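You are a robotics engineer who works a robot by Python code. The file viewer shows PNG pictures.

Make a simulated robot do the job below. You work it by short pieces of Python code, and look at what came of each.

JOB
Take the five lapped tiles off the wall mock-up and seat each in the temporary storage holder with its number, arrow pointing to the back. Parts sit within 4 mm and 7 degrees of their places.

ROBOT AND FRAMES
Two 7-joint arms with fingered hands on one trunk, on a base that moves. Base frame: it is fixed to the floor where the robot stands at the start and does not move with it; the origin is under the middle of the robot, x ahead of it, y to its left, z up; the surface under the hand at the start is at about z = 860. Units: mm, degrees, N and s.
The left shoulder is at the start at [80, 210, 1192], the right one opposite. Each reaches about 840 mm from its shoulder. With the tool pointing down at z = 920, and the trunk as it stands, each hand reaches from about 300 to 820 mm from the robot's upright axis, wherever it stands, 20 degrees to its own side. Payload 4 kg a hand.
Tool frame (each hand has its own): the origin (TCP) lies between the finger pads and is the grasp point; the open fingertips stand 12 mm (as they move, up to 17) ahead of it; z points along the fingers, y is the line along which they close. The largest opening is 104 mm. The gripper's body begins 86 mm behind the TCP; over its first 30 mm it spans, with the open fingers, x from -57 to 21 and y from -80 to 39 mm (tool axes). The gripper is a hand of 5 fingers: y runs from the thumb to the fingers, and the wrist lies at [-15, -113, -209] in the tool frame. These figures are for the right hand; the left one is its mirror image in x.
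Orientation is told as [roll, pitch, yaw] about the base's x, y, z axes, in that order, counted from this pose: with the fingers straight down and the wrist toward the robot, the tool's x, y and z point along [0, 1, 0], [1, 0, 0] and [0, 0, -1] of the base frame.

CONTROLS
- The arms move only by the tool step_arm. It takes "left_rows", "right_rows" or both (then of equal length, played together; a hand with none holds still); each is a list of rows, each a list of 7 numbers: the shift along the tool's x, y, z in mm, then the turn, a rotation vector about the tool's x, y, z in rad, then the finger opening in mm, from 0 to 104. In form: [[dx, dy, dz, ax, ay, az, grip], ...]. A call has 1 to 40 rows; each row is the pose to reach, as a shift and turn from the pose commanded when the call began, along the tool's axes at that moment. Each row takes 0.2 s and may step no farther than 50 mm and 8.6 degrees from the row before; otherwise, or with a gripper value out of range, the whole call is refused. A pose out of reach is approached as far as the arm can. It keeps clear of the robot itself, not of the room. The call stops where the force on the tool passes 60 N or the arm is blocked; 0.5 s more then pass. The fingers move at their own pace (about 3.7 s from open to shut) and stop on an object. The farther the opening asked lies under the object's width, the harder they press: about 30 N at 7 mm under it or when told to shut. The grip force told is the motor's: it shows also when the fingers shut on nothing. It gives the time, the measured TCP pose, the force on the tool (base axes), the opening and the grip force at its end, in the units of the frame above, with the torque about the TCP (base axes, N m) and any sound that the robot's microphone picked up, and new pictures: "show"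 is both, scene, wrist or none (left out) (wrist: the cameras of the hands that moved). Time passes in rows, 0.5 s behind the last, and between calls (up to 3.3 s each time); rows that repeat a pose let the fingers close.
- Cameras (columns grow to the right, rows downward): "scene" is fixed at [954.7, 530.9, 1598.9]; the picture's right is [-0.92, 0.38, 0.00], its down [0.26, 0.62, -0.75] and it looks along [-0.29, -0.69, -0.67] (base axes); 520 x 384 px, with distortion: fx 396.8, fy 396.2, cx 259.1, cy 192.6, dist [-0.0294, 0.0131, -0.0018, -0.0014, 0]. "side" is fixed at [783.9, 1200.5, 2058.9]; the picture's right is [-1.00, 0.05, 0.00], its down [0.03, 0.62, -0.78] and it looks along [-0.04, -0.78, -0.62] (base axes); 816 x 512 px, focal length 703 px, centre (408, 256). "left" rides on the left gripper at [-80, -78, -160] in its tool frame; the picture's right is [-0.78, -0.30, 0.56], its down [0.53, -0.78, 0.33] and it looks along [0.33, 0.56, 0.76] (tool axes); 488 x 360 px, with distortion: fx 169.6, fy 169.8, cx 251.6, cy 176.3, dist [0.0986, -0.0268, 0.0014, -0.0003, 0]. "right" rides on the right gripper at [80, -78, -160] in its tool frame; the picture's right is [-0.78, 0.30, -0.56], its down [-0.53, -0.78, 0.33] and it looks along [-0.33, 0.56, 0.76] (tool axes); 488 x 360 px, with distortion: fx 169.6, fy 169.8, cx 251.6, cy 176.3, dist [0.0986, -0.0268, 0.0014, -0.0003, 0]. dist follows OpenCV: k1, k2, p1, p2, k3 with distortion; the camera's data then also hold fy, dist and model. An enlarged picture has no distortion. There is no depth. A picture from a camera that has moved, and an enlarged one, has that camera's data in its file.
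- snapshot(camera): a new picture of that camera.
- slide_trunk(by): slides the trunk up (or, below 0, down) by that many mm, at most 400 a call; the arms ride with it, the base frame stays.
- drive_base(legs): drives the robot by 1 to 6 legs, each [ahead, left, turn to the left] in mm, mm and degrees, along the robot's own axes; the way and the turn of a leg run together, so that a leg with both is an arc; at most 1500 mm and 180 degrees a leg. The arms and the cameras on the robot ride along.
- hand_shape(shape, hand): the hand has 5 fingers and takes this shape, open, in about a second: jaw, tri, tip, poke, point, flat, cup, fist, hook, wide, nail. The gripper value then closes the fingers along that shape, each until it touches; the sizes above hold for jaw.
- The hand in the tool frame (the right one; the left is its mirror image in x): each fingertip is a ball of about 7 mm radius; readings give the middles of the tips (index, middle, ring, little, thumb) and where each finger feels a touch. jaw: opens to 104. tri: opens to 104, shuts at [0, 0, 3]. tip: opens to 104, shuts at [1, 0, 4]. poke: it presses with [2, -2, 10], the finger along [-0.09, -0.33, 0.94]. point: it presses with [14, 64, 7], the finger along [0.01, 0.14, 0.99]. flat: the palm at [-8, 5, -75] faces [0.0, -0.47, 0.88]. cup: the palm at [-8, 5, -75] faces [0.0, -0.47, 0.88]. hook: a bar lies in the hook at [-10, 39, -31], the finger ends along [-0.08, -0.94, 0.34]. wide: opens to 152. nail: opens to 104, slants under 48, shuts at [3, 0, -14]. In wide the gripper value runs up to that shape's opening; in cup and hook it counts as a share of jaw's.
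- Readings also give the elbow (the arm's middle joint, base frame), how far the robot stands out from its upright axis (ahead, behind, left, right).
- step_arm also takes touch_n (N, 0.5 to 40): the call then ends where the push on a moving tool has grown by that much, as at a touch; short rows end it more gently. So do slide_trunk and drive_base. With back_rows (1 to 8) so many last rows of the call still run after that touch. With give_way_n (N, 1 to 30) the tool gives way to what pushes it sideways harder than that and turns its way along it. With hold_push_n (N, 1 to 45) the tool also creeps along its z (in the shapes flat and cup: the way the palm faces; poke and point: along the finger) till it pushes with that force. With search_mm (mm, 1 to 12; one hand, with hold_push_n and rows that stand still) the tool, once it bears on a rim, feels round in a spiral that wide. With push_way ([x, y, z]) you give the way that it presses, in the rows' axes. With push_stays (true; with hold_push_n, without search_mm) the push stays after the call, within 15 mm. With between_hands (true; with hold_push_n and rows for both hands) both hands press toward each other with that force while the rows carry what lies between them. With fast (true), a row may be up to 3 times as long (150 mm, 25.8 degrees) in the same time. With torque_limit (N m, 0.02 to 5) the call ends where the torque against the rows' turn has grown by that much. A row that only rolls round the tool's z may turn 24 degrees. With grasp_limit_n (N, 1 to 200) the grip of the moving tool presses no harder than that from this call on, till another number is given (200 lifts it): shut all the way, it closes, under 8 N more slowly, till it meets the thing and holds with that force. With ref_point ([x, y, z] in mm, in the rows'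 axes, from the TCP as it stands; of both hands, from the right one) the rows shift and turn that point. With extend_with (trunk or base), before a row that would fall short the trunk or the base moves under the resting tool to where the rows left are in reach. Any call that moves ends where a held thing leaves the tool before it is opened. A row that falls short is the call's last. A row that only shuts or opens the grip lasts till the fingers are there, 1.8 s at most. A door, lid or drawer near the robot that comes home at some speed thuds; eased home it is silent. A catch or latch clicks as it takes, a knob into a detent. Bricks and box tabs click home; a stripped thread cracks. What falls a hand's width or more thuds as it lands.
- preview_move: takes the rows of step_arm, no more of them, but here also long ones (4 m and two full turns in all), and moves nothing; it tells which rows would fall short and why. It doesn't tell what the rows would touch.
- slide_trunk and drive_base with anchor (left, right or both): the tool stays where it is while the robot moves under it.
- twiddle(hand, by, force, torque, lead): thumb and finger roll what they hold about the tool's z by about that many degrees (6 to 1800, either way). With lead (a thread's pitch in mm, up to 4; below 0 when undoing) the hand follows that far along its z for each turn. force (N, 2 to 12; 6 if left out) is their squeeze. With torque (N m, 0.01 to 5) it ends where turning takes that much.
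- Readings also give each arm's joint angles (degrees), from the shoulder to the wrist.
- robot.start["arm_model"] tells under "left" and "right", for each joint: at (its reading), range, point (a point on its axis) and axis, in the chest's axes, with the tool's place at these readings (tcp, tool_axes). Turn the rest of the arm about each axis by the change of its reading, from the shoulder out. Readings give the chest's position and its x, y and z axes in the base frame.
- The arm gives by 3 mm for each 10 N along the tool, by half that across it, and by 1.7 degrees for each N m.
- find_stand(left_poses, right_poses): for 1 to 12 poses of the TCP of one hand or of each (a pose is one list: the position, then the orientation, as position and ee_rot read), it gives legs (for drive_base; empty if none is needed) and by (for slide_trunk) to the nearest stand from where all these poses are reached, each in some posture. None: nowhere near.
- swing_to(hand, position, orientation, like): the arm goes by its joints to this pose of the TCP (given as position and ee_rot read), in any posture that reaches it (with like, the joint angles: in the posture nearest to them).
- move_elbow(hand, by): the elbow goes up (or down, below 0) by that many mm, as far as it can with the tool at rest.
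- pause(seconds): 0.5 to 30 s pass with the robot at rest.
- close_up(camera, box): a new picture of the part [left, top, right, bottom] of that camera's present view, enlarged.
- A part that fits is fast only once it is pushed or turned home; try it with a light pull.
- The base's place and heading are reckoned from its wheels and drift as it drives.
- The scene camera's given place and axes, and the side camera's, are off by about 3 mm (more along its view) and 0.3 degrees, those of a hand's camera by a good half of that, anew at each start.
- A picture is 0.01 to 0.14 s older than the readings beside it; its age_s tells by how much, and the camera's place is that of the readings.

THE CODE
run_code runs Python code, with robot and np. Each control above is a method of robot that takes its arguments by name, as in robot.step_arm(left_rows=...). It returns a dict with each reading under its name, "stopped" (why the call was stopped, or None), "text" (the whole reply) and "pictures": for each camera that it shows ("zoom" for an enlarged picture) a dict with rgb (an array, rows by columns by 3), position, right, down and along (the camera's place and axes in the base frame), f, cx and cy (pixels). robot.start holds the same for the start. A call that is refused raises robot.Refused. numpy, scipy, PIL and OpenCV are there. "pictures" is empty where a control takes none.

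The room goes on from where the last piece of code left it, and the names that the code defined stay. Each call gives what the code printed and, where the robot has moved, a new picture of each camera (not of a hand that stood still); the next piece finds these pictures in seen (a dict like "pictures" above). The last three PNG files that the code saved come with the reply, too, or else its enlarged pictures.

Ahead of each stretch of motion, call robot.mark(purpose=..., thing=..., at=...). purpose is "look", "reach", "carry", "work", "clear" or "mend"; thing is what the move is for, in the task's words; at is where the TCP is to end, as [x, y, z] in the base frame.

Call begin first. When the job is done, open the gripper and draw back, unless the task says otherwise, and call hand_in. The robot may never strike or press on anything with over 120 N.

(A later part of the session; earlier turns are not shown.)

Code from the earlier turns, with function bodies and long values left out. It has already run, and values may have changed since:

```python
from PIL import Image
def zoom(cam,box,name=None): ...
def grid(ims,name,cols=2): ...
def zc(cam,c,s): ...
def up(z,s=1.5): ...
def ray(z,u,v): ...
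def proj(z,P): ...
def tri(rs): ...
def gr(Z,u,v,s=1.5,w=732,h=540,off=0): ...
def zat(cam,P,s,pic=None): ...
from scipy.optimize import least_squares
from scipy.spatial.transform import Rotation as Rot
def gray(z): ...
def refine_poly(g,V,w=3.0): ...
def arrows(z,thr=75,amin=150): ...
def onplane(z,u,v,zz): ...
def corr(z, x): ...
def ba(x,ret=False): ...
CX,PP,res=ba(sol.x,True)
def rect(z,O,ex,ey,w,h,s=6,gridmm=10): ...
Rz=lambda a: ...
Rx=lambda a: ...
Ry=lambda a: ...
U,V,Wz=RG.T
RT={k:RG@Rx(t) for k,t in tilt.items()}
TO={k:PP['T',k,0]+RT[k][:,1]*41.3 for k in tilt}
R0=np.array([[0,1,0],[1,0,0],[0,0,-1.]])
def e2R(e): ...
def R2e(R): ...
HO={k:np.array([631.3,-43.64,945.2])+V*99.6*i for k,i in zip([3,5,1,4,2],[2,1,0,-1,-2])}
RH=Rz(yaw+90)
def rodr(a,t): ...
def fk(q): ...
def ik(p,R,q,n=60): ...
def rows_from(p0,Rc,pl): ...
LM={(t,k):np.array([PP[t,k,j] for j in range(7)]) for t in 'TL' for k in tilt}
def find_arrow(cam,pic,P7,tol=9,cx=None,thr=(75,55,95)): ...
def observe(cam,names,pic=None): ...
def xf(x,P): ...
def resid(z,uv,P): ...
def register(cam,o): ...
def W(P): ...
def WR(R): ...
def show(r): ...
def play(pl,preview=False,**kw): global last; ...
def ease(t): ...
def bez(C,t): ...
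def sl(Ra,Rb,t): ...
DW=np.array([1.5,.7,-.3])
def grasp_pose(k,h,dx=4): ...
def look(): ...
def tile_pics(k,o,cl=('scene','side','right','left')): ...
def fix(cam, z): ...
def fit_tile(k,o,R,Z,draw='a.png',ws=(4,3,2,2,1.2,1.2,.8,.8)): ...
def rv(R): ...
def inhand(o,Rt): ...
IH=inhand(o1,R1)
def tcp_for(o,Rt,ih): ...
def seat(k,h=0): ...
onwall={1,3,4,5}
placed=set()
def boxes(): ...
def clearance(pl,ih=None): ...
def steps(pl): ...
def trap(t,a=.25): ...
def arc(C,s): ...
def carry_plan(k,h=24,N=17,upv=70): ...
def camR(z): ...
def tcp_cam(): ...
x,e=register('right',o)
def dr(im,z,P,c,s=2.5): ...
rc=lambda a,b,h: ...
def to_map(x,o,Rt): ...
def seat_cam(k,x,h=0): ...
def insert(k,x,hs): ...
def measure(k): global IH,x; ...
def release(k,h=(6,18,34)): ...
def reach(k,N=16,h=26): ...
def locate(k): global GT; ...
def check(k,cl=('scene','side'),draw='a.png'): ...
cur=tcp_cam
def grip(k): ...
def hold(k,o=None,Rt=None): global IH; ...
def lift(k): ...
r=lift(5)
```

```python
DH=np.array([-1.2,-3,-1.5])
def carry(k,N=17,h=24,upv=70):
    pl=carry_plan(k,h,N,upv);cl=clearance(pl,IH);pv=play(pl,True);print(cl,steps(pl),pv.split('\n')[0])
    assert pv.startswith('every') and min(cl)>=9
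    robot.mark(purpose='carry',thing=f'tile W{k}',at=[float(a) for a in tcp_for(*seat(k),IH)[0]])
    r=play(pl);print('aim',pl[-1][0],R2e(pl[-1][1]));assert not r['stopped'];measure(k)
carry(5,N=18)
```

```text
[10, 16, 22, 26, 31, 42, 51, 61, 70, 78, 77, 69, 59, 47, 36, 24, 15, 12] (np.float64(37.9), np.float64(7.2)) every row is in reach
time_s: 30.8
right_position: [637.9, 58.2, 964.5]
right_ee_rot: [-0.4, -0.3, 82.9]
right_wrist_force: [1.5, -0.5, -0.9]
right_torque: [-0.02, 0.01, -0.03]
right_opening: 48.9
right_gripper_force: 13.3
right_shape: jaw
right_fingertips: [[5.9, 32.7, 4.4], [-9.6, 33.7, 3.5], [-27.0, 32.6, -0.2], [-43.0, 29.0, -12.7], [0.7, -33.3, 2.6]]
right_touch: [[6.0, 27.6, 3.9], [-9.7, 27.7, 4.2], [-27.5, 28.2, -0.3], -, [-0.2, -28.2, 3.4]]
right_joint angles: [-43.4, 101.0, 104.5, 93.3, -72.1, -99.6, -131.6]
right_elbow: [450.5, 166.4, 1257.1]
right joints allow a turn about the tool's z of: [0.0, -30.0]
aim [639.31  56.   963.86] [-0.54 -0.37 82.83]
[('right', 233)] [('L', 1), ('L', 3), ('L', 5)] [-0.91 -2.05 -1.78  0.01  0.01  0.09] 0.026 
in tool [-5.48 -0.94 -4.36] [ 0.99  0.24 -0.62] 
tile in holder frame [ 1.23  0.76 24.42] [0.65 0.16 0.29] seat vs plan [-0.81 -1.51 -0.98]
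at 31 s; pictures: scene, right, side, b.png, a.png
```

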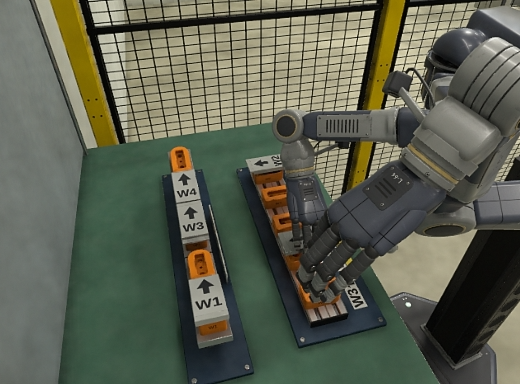

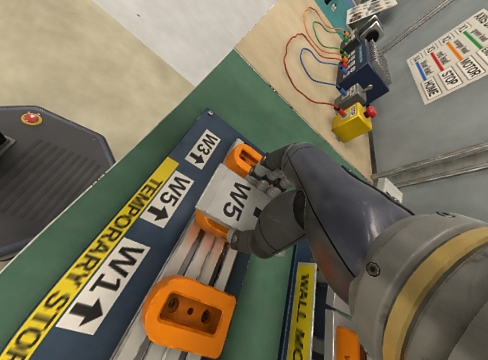

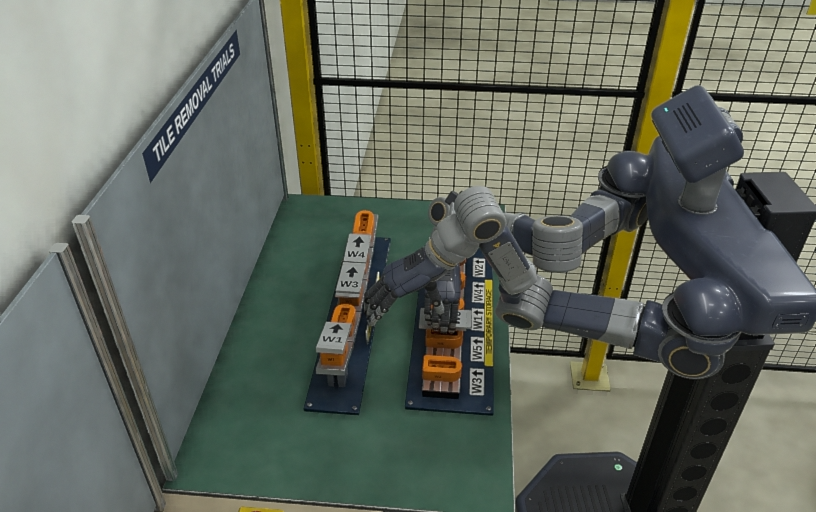

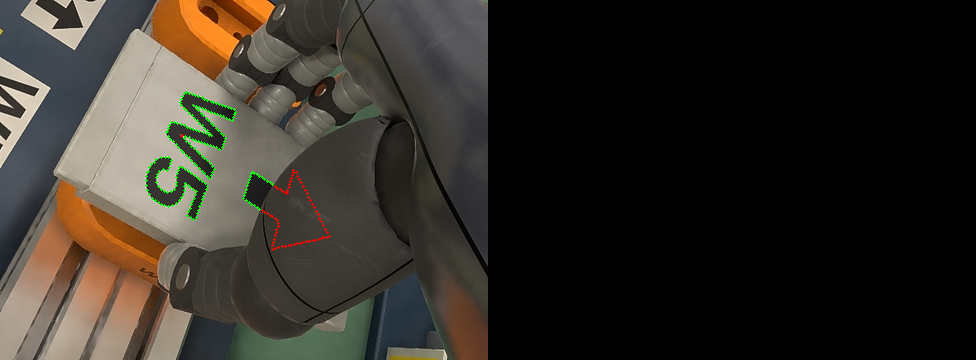

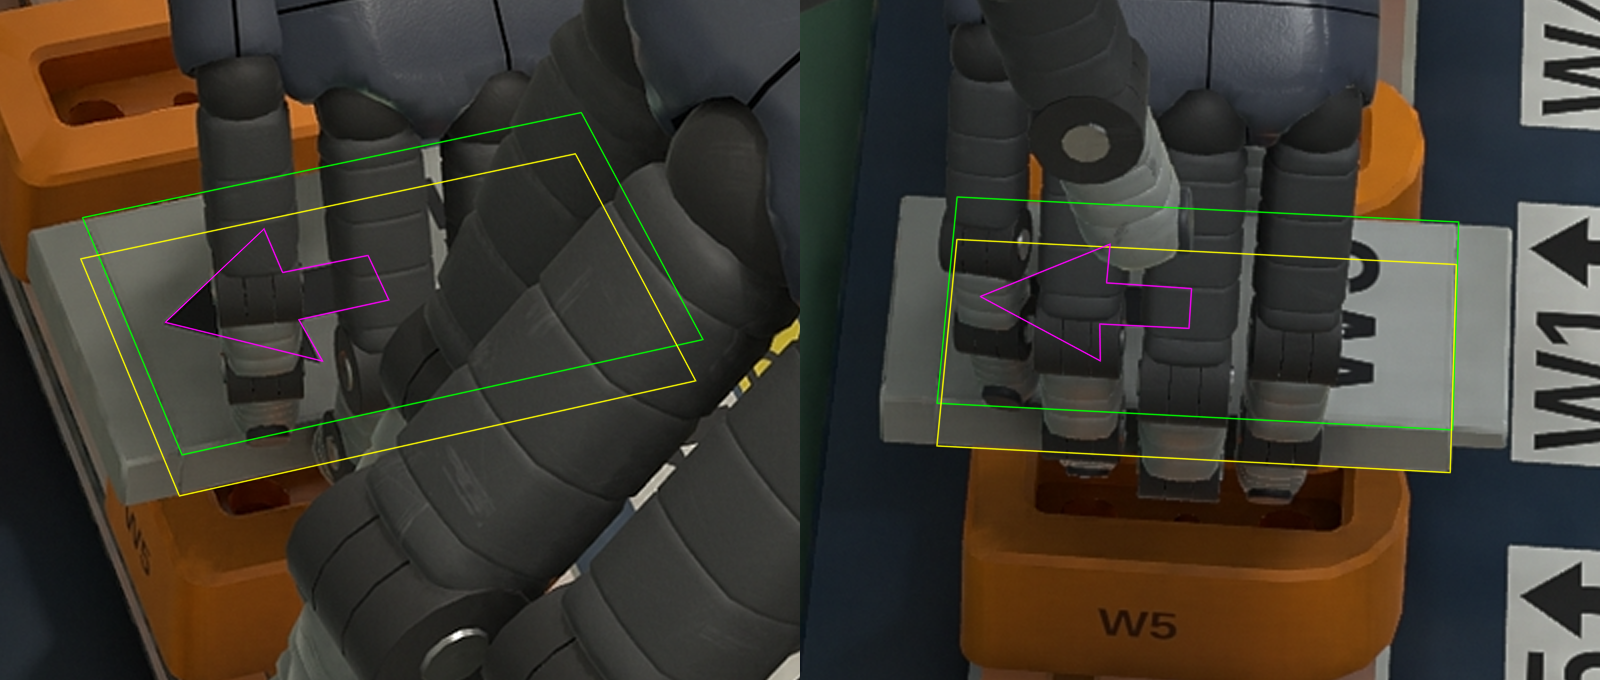

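```python
def insert(k,x,hs):
    pl=[(*tcp_for(*seat_cam(k,x,h),IH),46) for h in hs]
    pv=play(pl,True);assert pv.startswith('every'),pv
    robot.mark(purpose='carry',thing=f'tile W{k}',at=[float(a) for a in tcp_for(*seat_cam(k,x),IH)[0]])
    return play(pl,touch_n=5)
r=insert(5,x,[19,15,10,5,1,-3]);measure(5)
```

```text
time_s: 32.8
right_position: [640.3, 53.9, 940.1]
right_ee_rot: [-1.1, -0.4, 82.8]
right_wrist_force: [0.0, 1.6, -0.8]
right_torque: [0.04, 0.01, 0.06]
right_opening: 48.9
right_gripper_force: 12.3
right_shape: jaw
right_fingertips: [[5.9, 32.7, 4.4], [-10.7, 33.0, 3.5], [-27.0, 32.6, -0.2], [-43.0, 29.0, -12.7], [0.7, -33.3, 2.6]]
right_touch: [[6.7, 27.5, 3.7], [-10.2, 27.4, 4.7], [-26.6, 27.6, 0.5], -, [-0.2, -28.3, 2.5]]
right_joint angles: [-41.8, 101.1, 109.8, 93.6, -72.2, -94.9, -135.1]
right_elbow: [458.1, 158.8, 1257.1]
right joints allow a turn about the tool's z of: [10.0, -40.0]
stopped in row 6 (right hand): the force on the tool changed by as much as was asked; the commanded pose now lies on the row's line, as far along as the tool got
[('right', 233)] [('L', 1), ('L', 3), ('L', 5)] [-0.41 -0.52 -1.24  0.07  0.01 -0.04] 0.026 
in tool [-5.67 -0.71 -4.32] [ 1.19  0.13 -0.62] 
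tile in holder frame [-1.35 -0.28  0.42] [ 0.07 -0.1   0.05] seat vs plan [-0.08  0.26 -0.34]
at 33 s; pictures: scene, right, side, b.png, a.png
```

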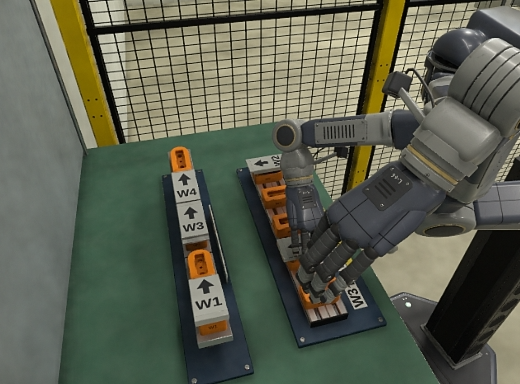

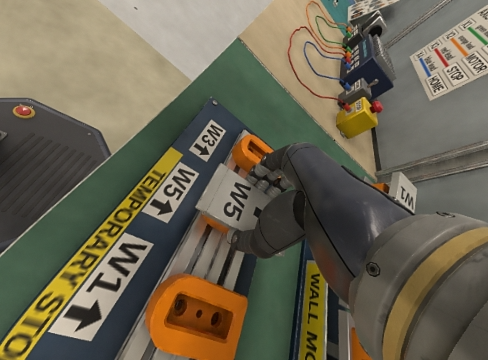

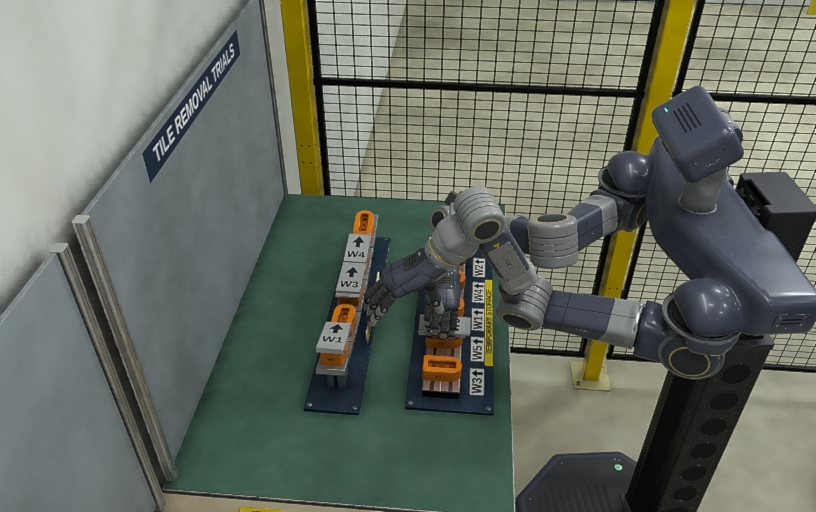

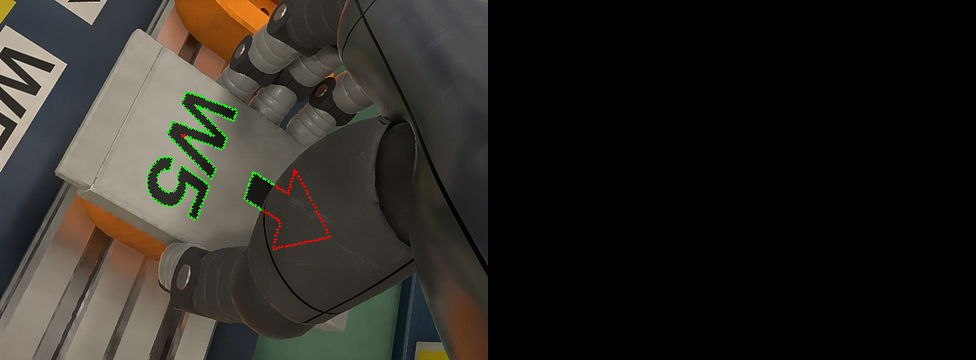

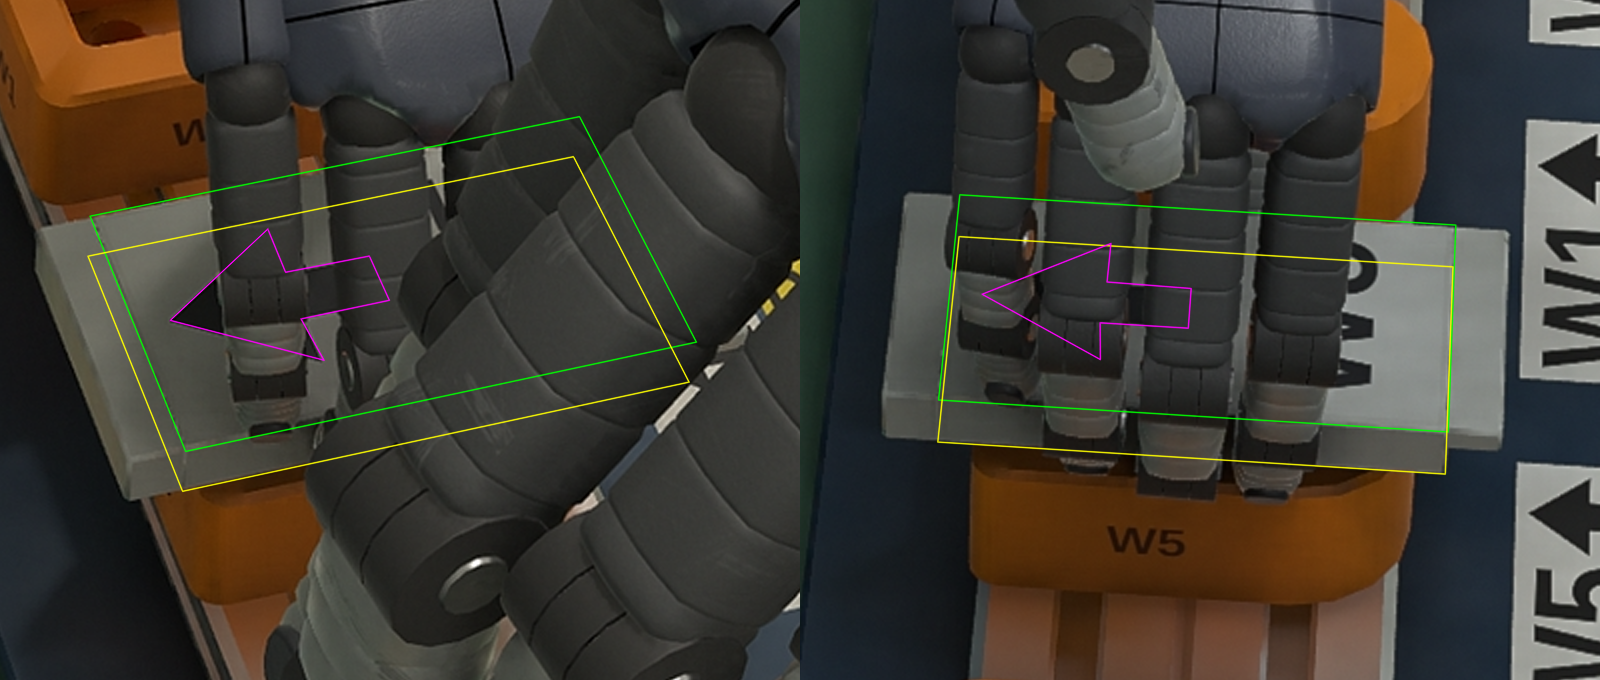

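```python
r=release(5);assert not r['stopped']
pl=[(cur()[0]+[60,-20,60],sl(cur()[1],grasp_pose(3,0)[1],.3),76),(*grasp_pose(3,40),76),(*grasp_pose(3,-4),46),(*grasp_pose(3,55),46),(*tcp_for(*seat(3,60),IH),46),(*tcp_for(*seat(3,24),IH),46),(*tcp_for(*seat(3,-3),IH),46),(*tcp_for(*seat(3,50),IH),70),(*grasp_pose(1,50),76),(*grasp_pose(1,-4),46)]
print(play(pl,True))
```

```text
time_s: 34.9
right_position: [638.6, 55.9, 973.7]
right_ee_rot: [-1.3, -0.3, 82.6]
right_wrist_force: [0.0, 0.1, 0.0]
right_torque: [0.04, 0.02, -0.02]
right_opening: 73.2
right_gripper_force: 0.0
right_shape: jaw
right_fingertips: [[6.2, 42.4, 3.8], [-10.7, 43.6, 3.6], [-26.4, 42.2, 0.8], [-43.3, 43.8, -13.4], [-0.5, -42.9, 2.9]]
right_joint angles: [-43.8, 102.0, 103.2, 94.3, -72.5, -100.2, -131.8]
right_elbow: [446.5, 168.8, 1259.8]
right joints allow a turn about the tool's z of: [0.0, -60.0]
every row is in reach
right fingertips at the last pose, as now bent (base frame): [[936.0, 143.0, 1004.0], [933.0, 127.0, 1000.0], [930.0, 111.0, 999.0], [929.0, 92.0, 1008.0], [850.0, 149.0, 1003.0]]
at 35 s; pictures: scene, right, side
```

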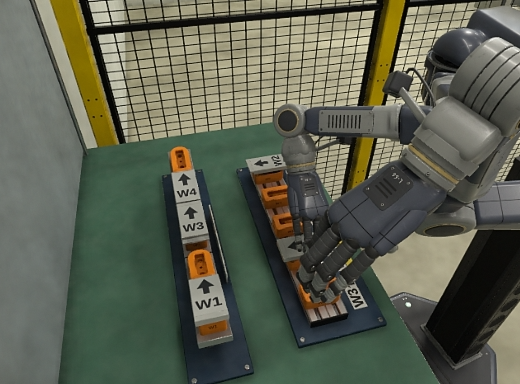

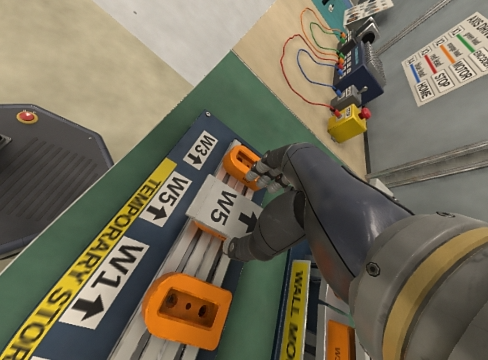

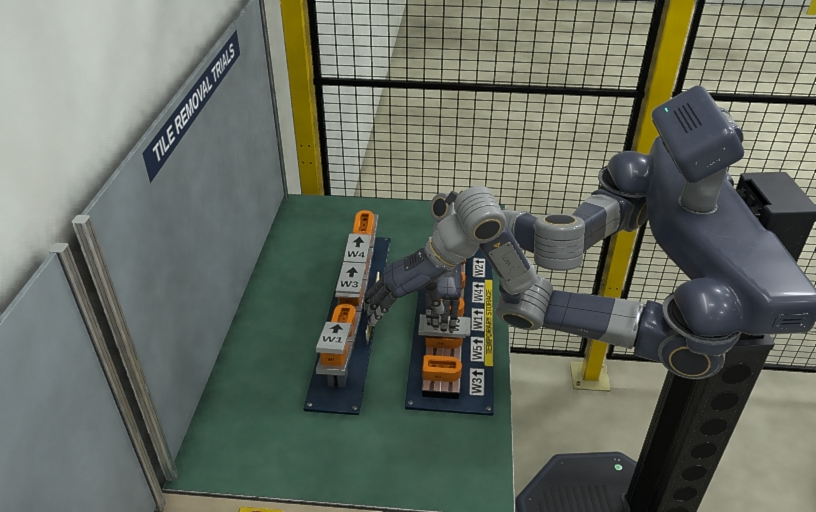

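```python
def reach(k,N=16,h=26,left=None):
    p,R=cur();pe,Re=grasp_pose(k,h);n=WR(RT[k])[:,2]
    C=[p,p+[0,0,50]+U*30,pe+n*45-U*90,pe+n*55,pe];ts=np.arange(1,N+1)/N
    pl=[(q,sl(R,Re,trap(t/.95,.22)),76) for q,t in zip(arc(C,ease(ts)),ts)]
    kw={}
    if left is not None: kw['left_rows']=[[float(a*ease(t)) for a in left]+[0,0,0,104] for t in ts]
    cl=clearance(pl);pv=robot.preview_move(right_rows=rows_from(p,R,pl),**kw)['text'];print(cl,steps(pl),pv.split('\n')[0])
    assert pv.startswith('every') and min(cl)>=10
    robot.mark(purpose='reach',thing=f'tile W{k}',at=[float(a) for a in grasp_pose(k,-4)[0]])
    r=play(pl,**kw);print('aim',pe,R2e(Re));assert not r['stopped'];return r
r=reach(3,left=[160,-20,0]);print(r['left_position'],r['left_elbow']);locate(3);check(5)
```

```text
[24, 27, 33, 41, 51, 61, 76, 61, 53, 51, 51, 47, 38, 30, 23, 21] (np.float64(28.6), np.float64(7.6)) every row is in reach
time_s: 39.0
right_position: [861.7, -70.6, 1008.8]
right_ee_rot: [0.1, 0.1, -8.1]
right_wrist_force: [-0.4, -0.6, -0.1]
right_torque: [0.02, -0.03, 0.03]
right_opening: 78.3
right_gripper_force: 0.1
right_shape: jaw
right_fingertips: [[6.4, 44.6, 3.8], [-10.2, 45.2, 3.9], [-28.8, 44.8, 1.5], [-43.7, 46.7, -14.3], [-0.1, -45.9, 3.6]]
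right_joint angles: [-28.7, 92.8, 88.4, 62.2, -74.1, -59.7, -29.9]
right_elbow: [506.3, 116.5, 1205.6]
left joints allow a turn about the tool's z of: [30.0, -110.0]
right joints allow a turn about the tool's z of: [80.0, -70.0]
aim [ 861.02  -68.34 1008.71] [-0.01  0.05 -7.93]
[726.0, 465.3, 1224.4] [519.3, 253.4, 1257.1]
[('right', 273)] shift [ 2.05 -0.55 -0.81] rot [0.16 0.1  0.02] tcp cam-reading [0. 0. 0.]
stored 5 [('scene', 298), ('side', 1)] shift [-1.31 -0.45 -0.09] rot [-0.14  0.1   0.07]
at 39 s; pictures: scene, right, left, side, b.png, a.png
```

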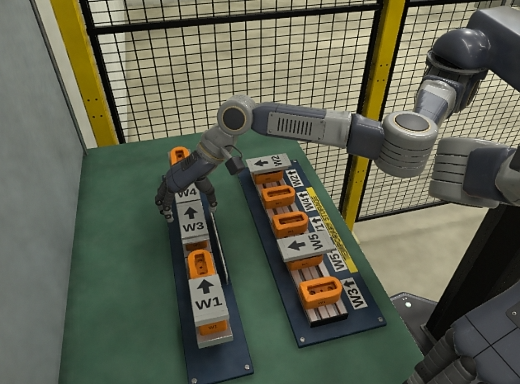

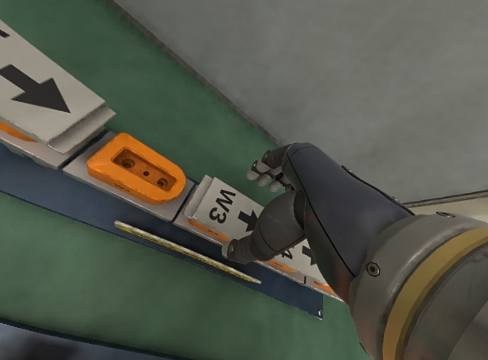

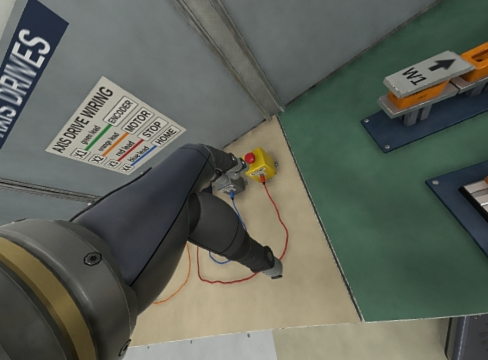

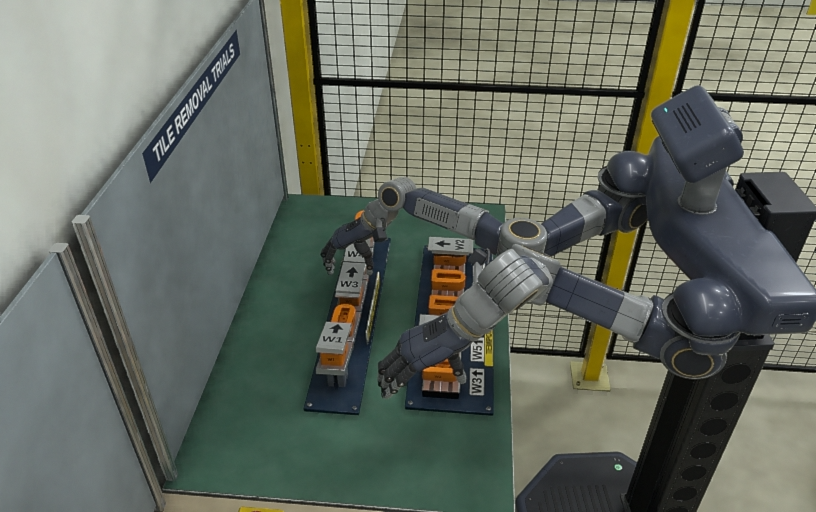

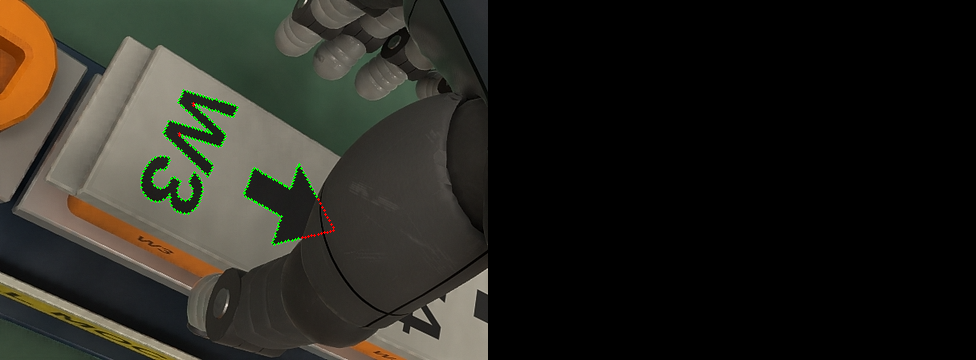

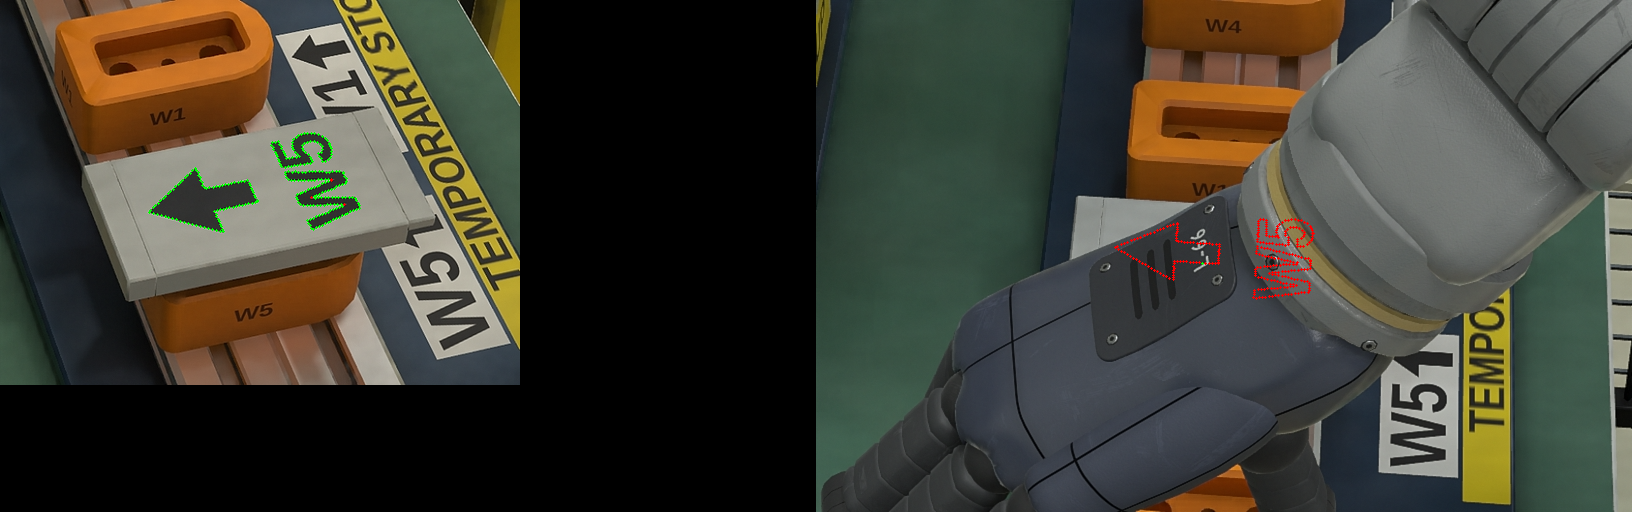

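```python
pl=[(*grasp_pose(3,-4),46),(*grasp_pose(3,55),46),(*tcp_for(*seat(3,60),IH),46),(*tcp_for(*seat(3,24),IH),46),(*tcp_for(*seat(3,-3),IH),46),(*tcp_for(*seat(3,50),IH),70),(*grasp_pose(1,50),76),(*grasp_pose(1,-4),46),(*grasp_pose(1,55),46),(*tcp_for(*seat(1,60),IH),46),(*tcp_for(*seat(1,0),IH),46)]
pv=play(pl,True);print(pv);assert pv.startswith('every')
r=grip(3);assert not r['stopped'] and r['right_gripper_force']>8
r=lift(3)
```

```text
every row is in reach
right fingertips at the last pose, as now bent (base frame): [[624.0, 3.0, 934.0], [641.0, 1.0, 934.0], [658.0, -1.0, 938.0], [672.0, -1.0, 953.0], [618.0, -88.0, 935.0]]
time_s: 41.6
right_position: [861.5, -68.8, 977.7]
right_ee_rot: [0.0, -0.2, -8.1]
right_wrist_force: [0.2, -0.1, -0.7]
right_torque: [0.01, -0.01, 0.0]
right_opening: 48.6
right_gripper_force: 17.4
right_shape: jaw
right_fingertips: [[5.2, 33.2, 3.5], [-10.8, 32.6, 3.9], [-27.5, 32.5, -0.4], [-42.1, 30.0, -12.4], [0.8, -33.3, 2.6]]
right_touch: [[6.2, 28.1, 4.4], [-11.1, 27.8, 3.2], [-28.4, 27.6, 0.7], -, [0.8, -27.8, 3.4]]
right_joint angles: [-29.2, 89.3, 89.7, 62.9, -70.8, -56.7, -31.1]
right_elbow: [501.6, 115.8, 1189.6]
right joints allow a turn about the tool's z of: [80.0, -70.0]
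[('right', 230)] in tool [-4.04 -0.97 -3.26] [ 0.04  0.21 -1.64]
time_s: 43.1
right_position: [863.3, -70.6, 1002.0]
right_ee_rot: [0.0, -0.2, -8.2]
right_wrist_force: [-0.6, -0.8, 0.4]
right_torque: [0.0, 0.0, -0.02]
right_opening: 49.3
right_gripper_force: 14.6
right_shape: jaw
right_fingertips: [[5.4, 32.2, 3.7], [-10.8, 32.6, 3.9], [-27.5, 32.5, -0.4], [-42.4, 29.1, -11.6], [-0.4, -34.6, 2.7]]
right_touch: [[5.5, 26.7, 3.9], [-11.2, 27.8, 3.6], [-28.2, 27.4, -0.1], -, [0.6, -29.0, 2.2]]
right_joint angles: [-29.0, 91.5, 88.6, 62.5, -72.8, -58.5, -30.2]
right_elbow: [505.8, 113.6, 1202.6]
right joints allow a turn about the tool's z of: [80.0, -70.0]
[('right', 230)] in tool [-4.19 -1.56 -3.35] [ 0.44  0.24 -0.36]
at 43 s; pictures: scene, right, side, b.png
```

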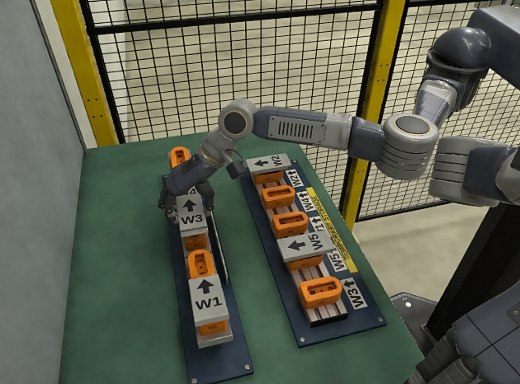

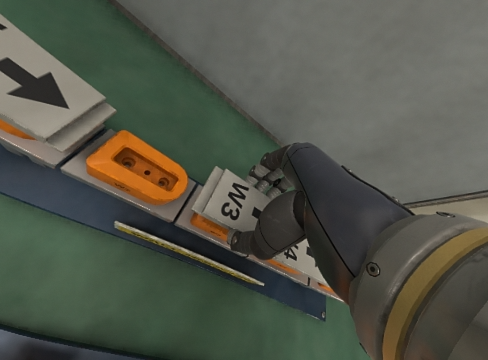

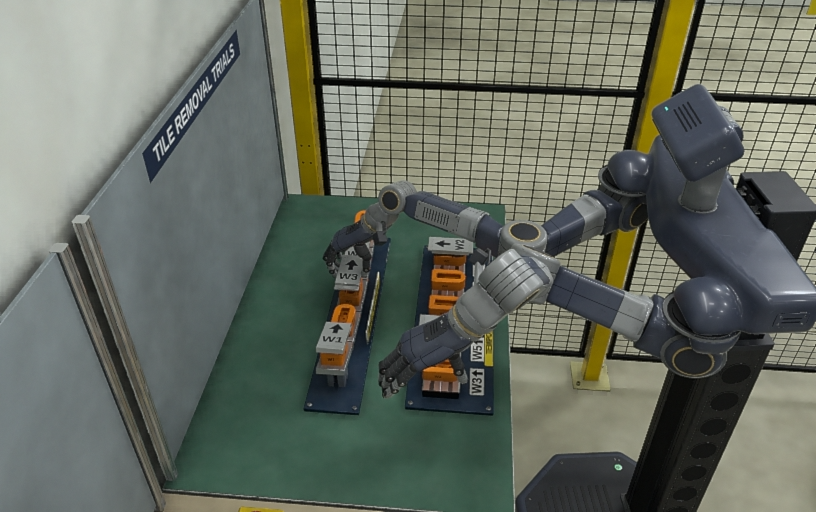

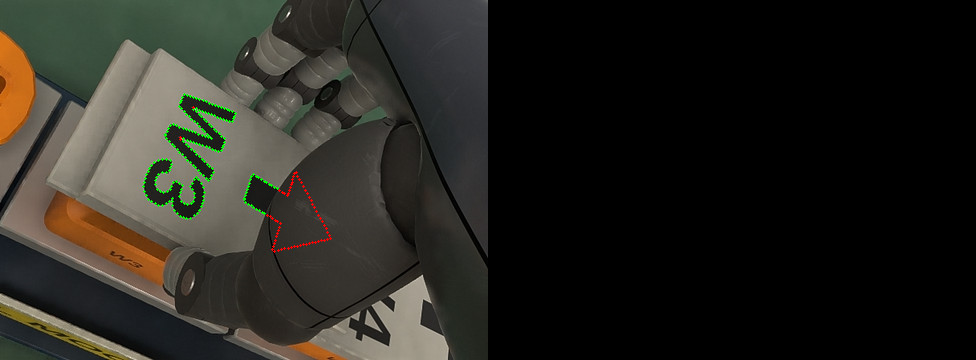

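```python
DH=np.array([-1.5,-3.5,-2])
carry(3,N=17,upv=80)
```

```text
[10, 16, 23, 30, 42, 56, 63, 72, 65, 57, 48, 40, 39, 36, 24, 15, 12] (np.float64(34.0), np.float64(7.6)) every row is in reach
time_s: 49.6
right_position: [653.2, 154.9, 962.6]
right_ee_rot: [-0.4, -0.3, 82.4]
right_wrist_force: [0.3, -0.8, -1.9]
right_torque: [-0.01, -0.01, 0.0]
right_opening: 49.3
right_gripper_force: 14.5
right_shape: jaw
right_fingertips: [[5.4, 32.2, 3.7], [-10.8, 32.6, 3.9], [-28.8, 31.8, 0.3], [-42.4, 29.1, -11.6], [0.7, -34.0, 3.0]]
right_touch: [[6.6, 27.8, 4.3], [-10.6, 27.2, 3.5], [-27.7, 26.0, 0.0], -, [0.7, -28.8, 2.6]]
right_joint angles: [10.9, 49.0, -35.4, 87.5, 59.1, -97.6, -37.7]
right_elbow: [459.3, -103.1, 983.1]
right joints allow a turn about the tool's z of: [100.0, -140.0]
aim [654.28 154.57 964.54] [-0.39 -0.23 82.43]
[('right', 230)] [('L', 3), ('L', 5)] [-2.56 -0.69  2.61  0.01 -0.93 -0.02] 0.043 
in tool [-3.94 -1.58 -3.14] [ 0.46  0.09 -0.95] 
tile in holder frame [-0.32  0.31 20.1 ] [ 1.01  0.19 -0.54] seat vs plan [-1.87  0.54  2.43]
at 50 s; pictures: scene, right, side, b.png, a.png
```

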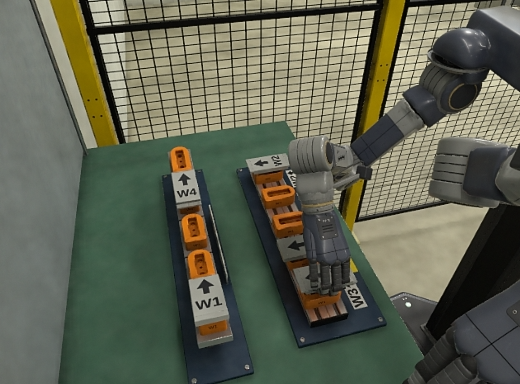

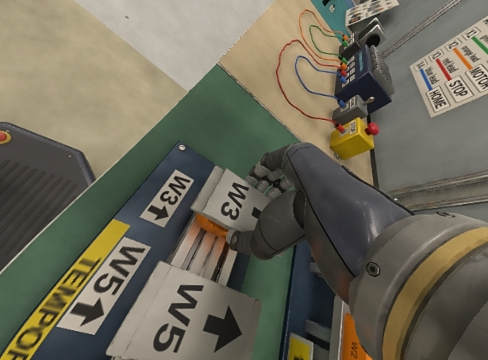

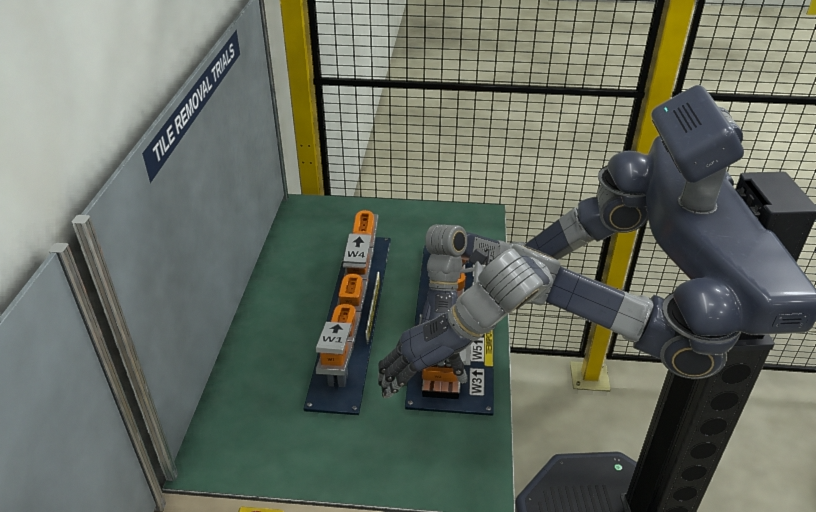

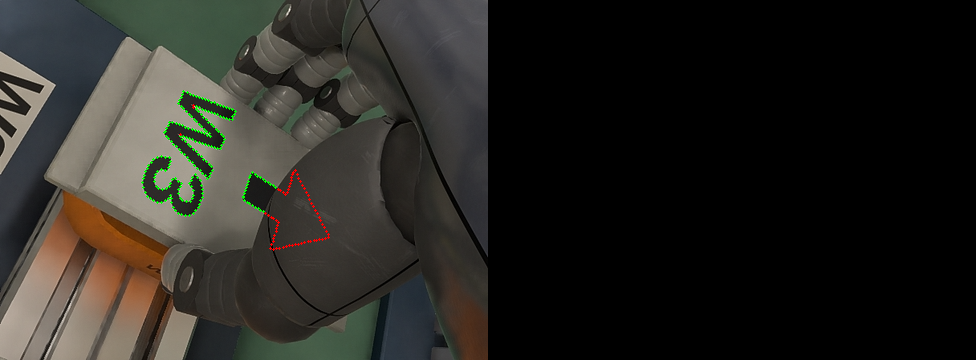

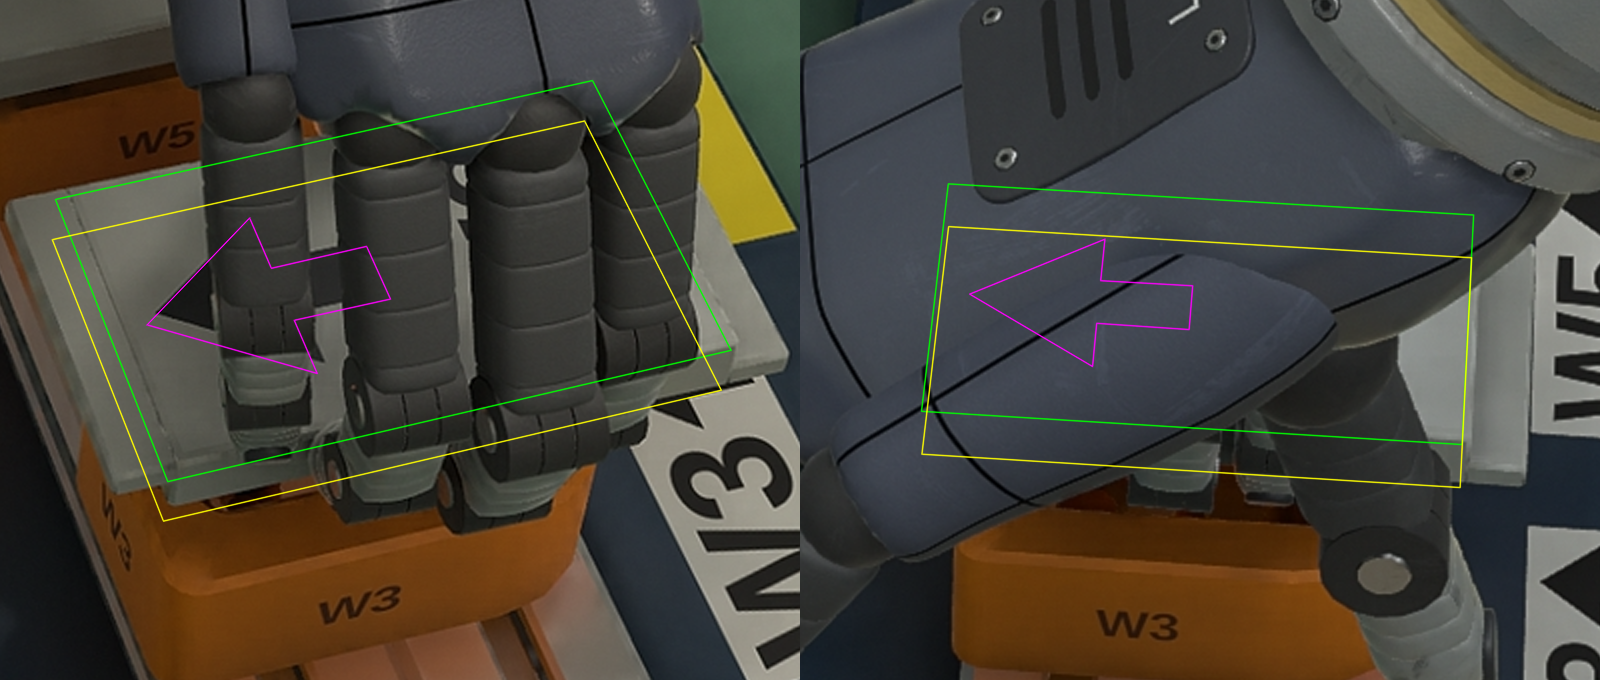

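```python
ST={}
def check(k,cl=('scene',),draw=None):
    o0=W(HO[k])+DW;Rk=WR(RH);o,Rt,nn,e=fit_tile(k,o0,Rk,tile_pics(k,o0,cl),draw=draw,ws=(2,2,1.2,1.2,.8,.8))
    d=Rk.T@(o-o0);print('stored',k,nn,'shift',d,'rot',rv(Rk.T@Rt))
    ST[k]=(HO[k]+RH@d,RH@Rk.T@Rt);LM['S',k]=((LM['T',k]-TO[k])@RT[k])@ST[k][1].T+ST[k][0]
check(5);check(2)
def register(cam,o):
    f=lambda x:np.r_[np.concatenate([np.array(resid(corr(z,CX[cam]),uv,xf(x,LM[n])))*(.3 if n[0]=='S' else 1) for n,(z,uv) in o.items()]),(x[3:]-.05)*2]
    s=least_squares(f,np.zeros(6));return s.x,s.fun.std()
def measure(k):
    global IH,x
    p,R=cur();o=p+R@IH[0];Rt=R@IH[1];Z=tile_pics(k,o,('right',))
    ot,Rt,nn,e=fit_tile(k,o,Rt,Z,draw=None);IH=inhand(ot,Rt)
    ob=observe('right',[n for n in LM if n[0] in 'LS']);x,e=register('right',ob)
    os_,Rh=seat_cam(k,x)
    print(nn,list(ob),x,round(e,3),'\nin tool',IH[0],rv((R@R0.T).T@Rt),'\ntile in holder frame',Rh.T@(ot-os_),rv(Rh.T@Rt),'seat vs plan',os_-seat(k)[0])
    om,Rm=to_map(x,ot,Rt)
    z=corr(zat('scene',om,43),CX['scene']);im=up(z,2)
    dr(im,z,rc(28,47.5,-1)@Rm.T+om,(0,255,0),2);dr(im,z,rc(28,47.5,-12)@Rm.T+om,(255,255,0),2)
    dr(im,z,((LM['T',k]-TO[k])@RT[k])@Rm.T+om,(255,0,255),2)
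    Image.fromarray(im).save('a.png');return Rh.T@(ot-os_),rv(Rh.T@Rt)
measure(3)
```

```text
stored 5 [('scene', 83)] shift [ 4.63 -2.91  7.46] rot [ 0.51 -0.85 -0.38]
stored 2 [('scene', 284)] shift [-2.02  0.58 -0.45] rot [-0.09  0.07  0.  ]
[('right', 229)] [('L', 3), ('L', 5)] [-1.2  -0.69 -0.59  0.05  0.04 -0.  ] 0.08 
in tool [-3.86 -1.63 -3.32] [ 0.51  0.22 -0.96] 
tile in holder frame [-0.54  1.95 21.75] [ 0.08  0.22 -0.57] seat vs plan [-0.64  0.52  0.95]
at 50 s; pictures: a.png
```

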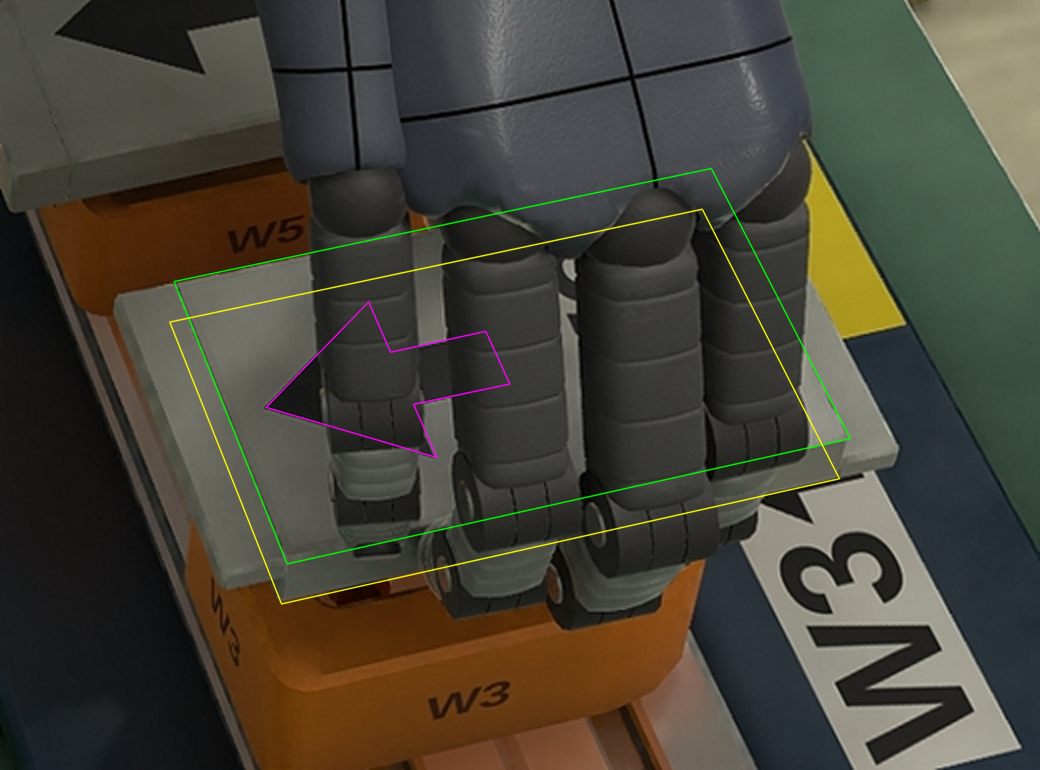

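```python
del LM['S',5]
r=insert(3,x,[18,15,10,5,1,-3]);measure(3)
```

```text
time_s: 51.2
right_position: [654.3, 155.0, 940.5]
right_ee_rot: [-0.5, -0.2, 82.8]
right_wrist_force: [0.2, 0.2, 2.9]
right_torque: [-0.01, -0.06, -0.02]
right_opening: 49.3
right_gripper_force: 15.6
right_shape: jaw
right_fingertips: [[5.4, 32.2, 3.7], [-11.0, 32.2, 4.8], [-26.4, 32.7, 0.9], [-42.4, 29.1, -11.6], [0.5, -34.3, 2.2]]
right_touch: [[5.5, 27.7, 3.8], [-11.1, 26.6, 3.8], [-26.6, 26.3, 1.2], -, [-0.3, -28.8, 2.7]]
right_joint angles: [11.5, 46.5, -36.2, 86.3, 58.0, -95.5, -40.9]
right_elbow: [452.5, -101.8, 976.3]
right joints allow a turn about the tool's z of: [110.0, -140.0]
[('right', 230)] [('L', 3), ('L', 5)] [-0.08  0.02 -0.39  0.05  0.05  0.09] 0.036 
in tool [-3.87 -1.58 -3.54] [ 0.53  0.21 -0.81] 
tile in holder frame [-1.19 -0.2   0.19] [0.13 0.1  0.07] seat vs plan [0.14 1.08 1.15]
at 51 s; pictures: scene, right, side, a.png
```

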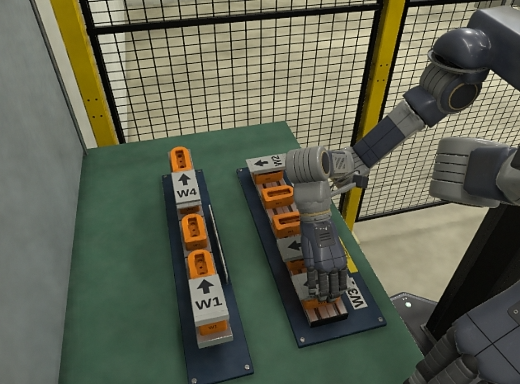

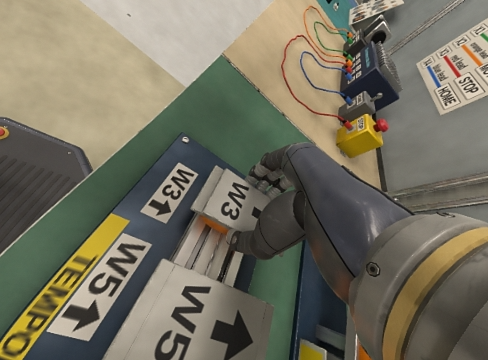

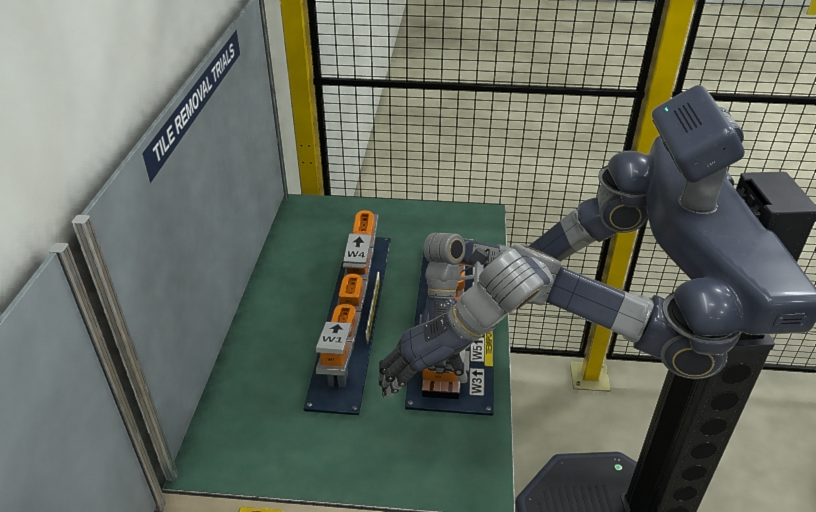

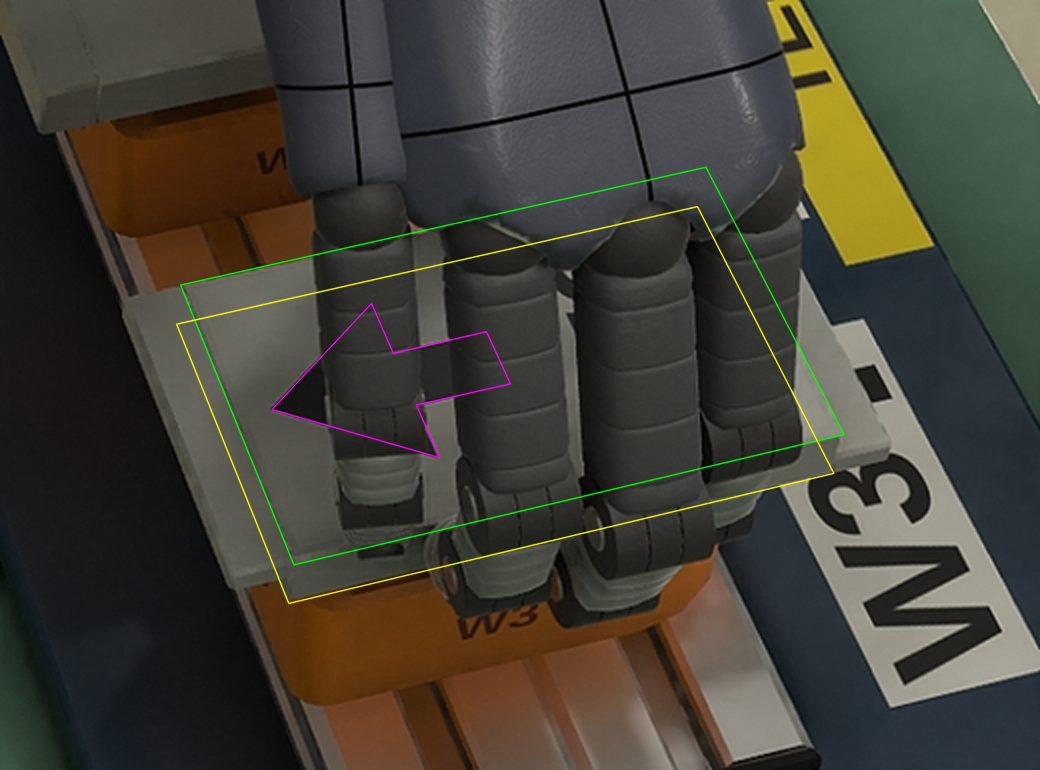

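```python
r=release(3);assert not r['stopped']
r=reach(1);locate(1)
for k in (3,5): check(k)
```

```text
time_s: 53.3
right_position: [654.5, 154.1, 973.0]
right_ee_rot: [-0.4, -0.2, 82.8]
right_wrist_force: [-0.5, 0.4, 0.2]
right_torque: [0.01, 0.02, -0.03]
right_opening: 69.2
right_gripper_force: 0.0
right_shape: jaw
right_fingertips: [[6.0, 41.7, 3.3], [-10.5, 41.9, 4.0], [-26.8, 42.9, 0.6], [-42.5, 44.6, -12.6], [0.2, -43.6, 3.3]]
right_joint angles: [11.1, 50.9, -35.6, 87.0, 60.7, -98.3, -37.3]
right_elbow: [468.3, -103.8, 991.3]
right joints allow a turn about the tool's z of: [90.0, -130.0]
[26, 29, 35, 44, 54, 66, 64, 51, 44, 42, 45, 44, 37, 29, 23, 21] (np.float64(27.6), np.float64(7.7)) every row is in reach
time_s: 56.9
right_position: [890.5, 137.8, 1032.9]
right_ee_rot: [14.2, -0.2, -8.0]
right_wrist_force: [1.0, 0.1, -0.1]
right_torque: [-0.02, -0.01, 0.02]
right_opening: 74.1
right_gripper_force: 0.0
right_shape: jaw
right_fingertips: [[5.8, 44.2, 3.6], [-11.1, 45.1, 4.5], [-26.7, 46.8, 1.4], [-43.4, 47.3, -14.1], [-0.5, -46.1, 3.1]]
right_joint angles: [-3.4, 73.1, -29.1, 48.2, 19.9, -77.2, 38.4]
right_elbow: [535.1, -41.3, 1090.9]
right joints allow a turn about the tool's z of: [40.0, -70.0]
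aim [ 889.62  137.02 1035.23] [13.99  0.05 -7.93]
[('right', 261)] shift [-0.46  0.38  1.12] rot [0.19 0.37 0.03] tcp cam-reading [0. 0. 0.]
stored 3 [('scene', 288)] shift [-0.72 -0.64  0.65] rot [-0.2  -0.05  0.08]
stored 5 [('scene', 302)] shift [-0.78 -0.7   0.58] rot [-0.2   0.01  0.11]
at 57 s; pictures: scene, right, side, b.png
```

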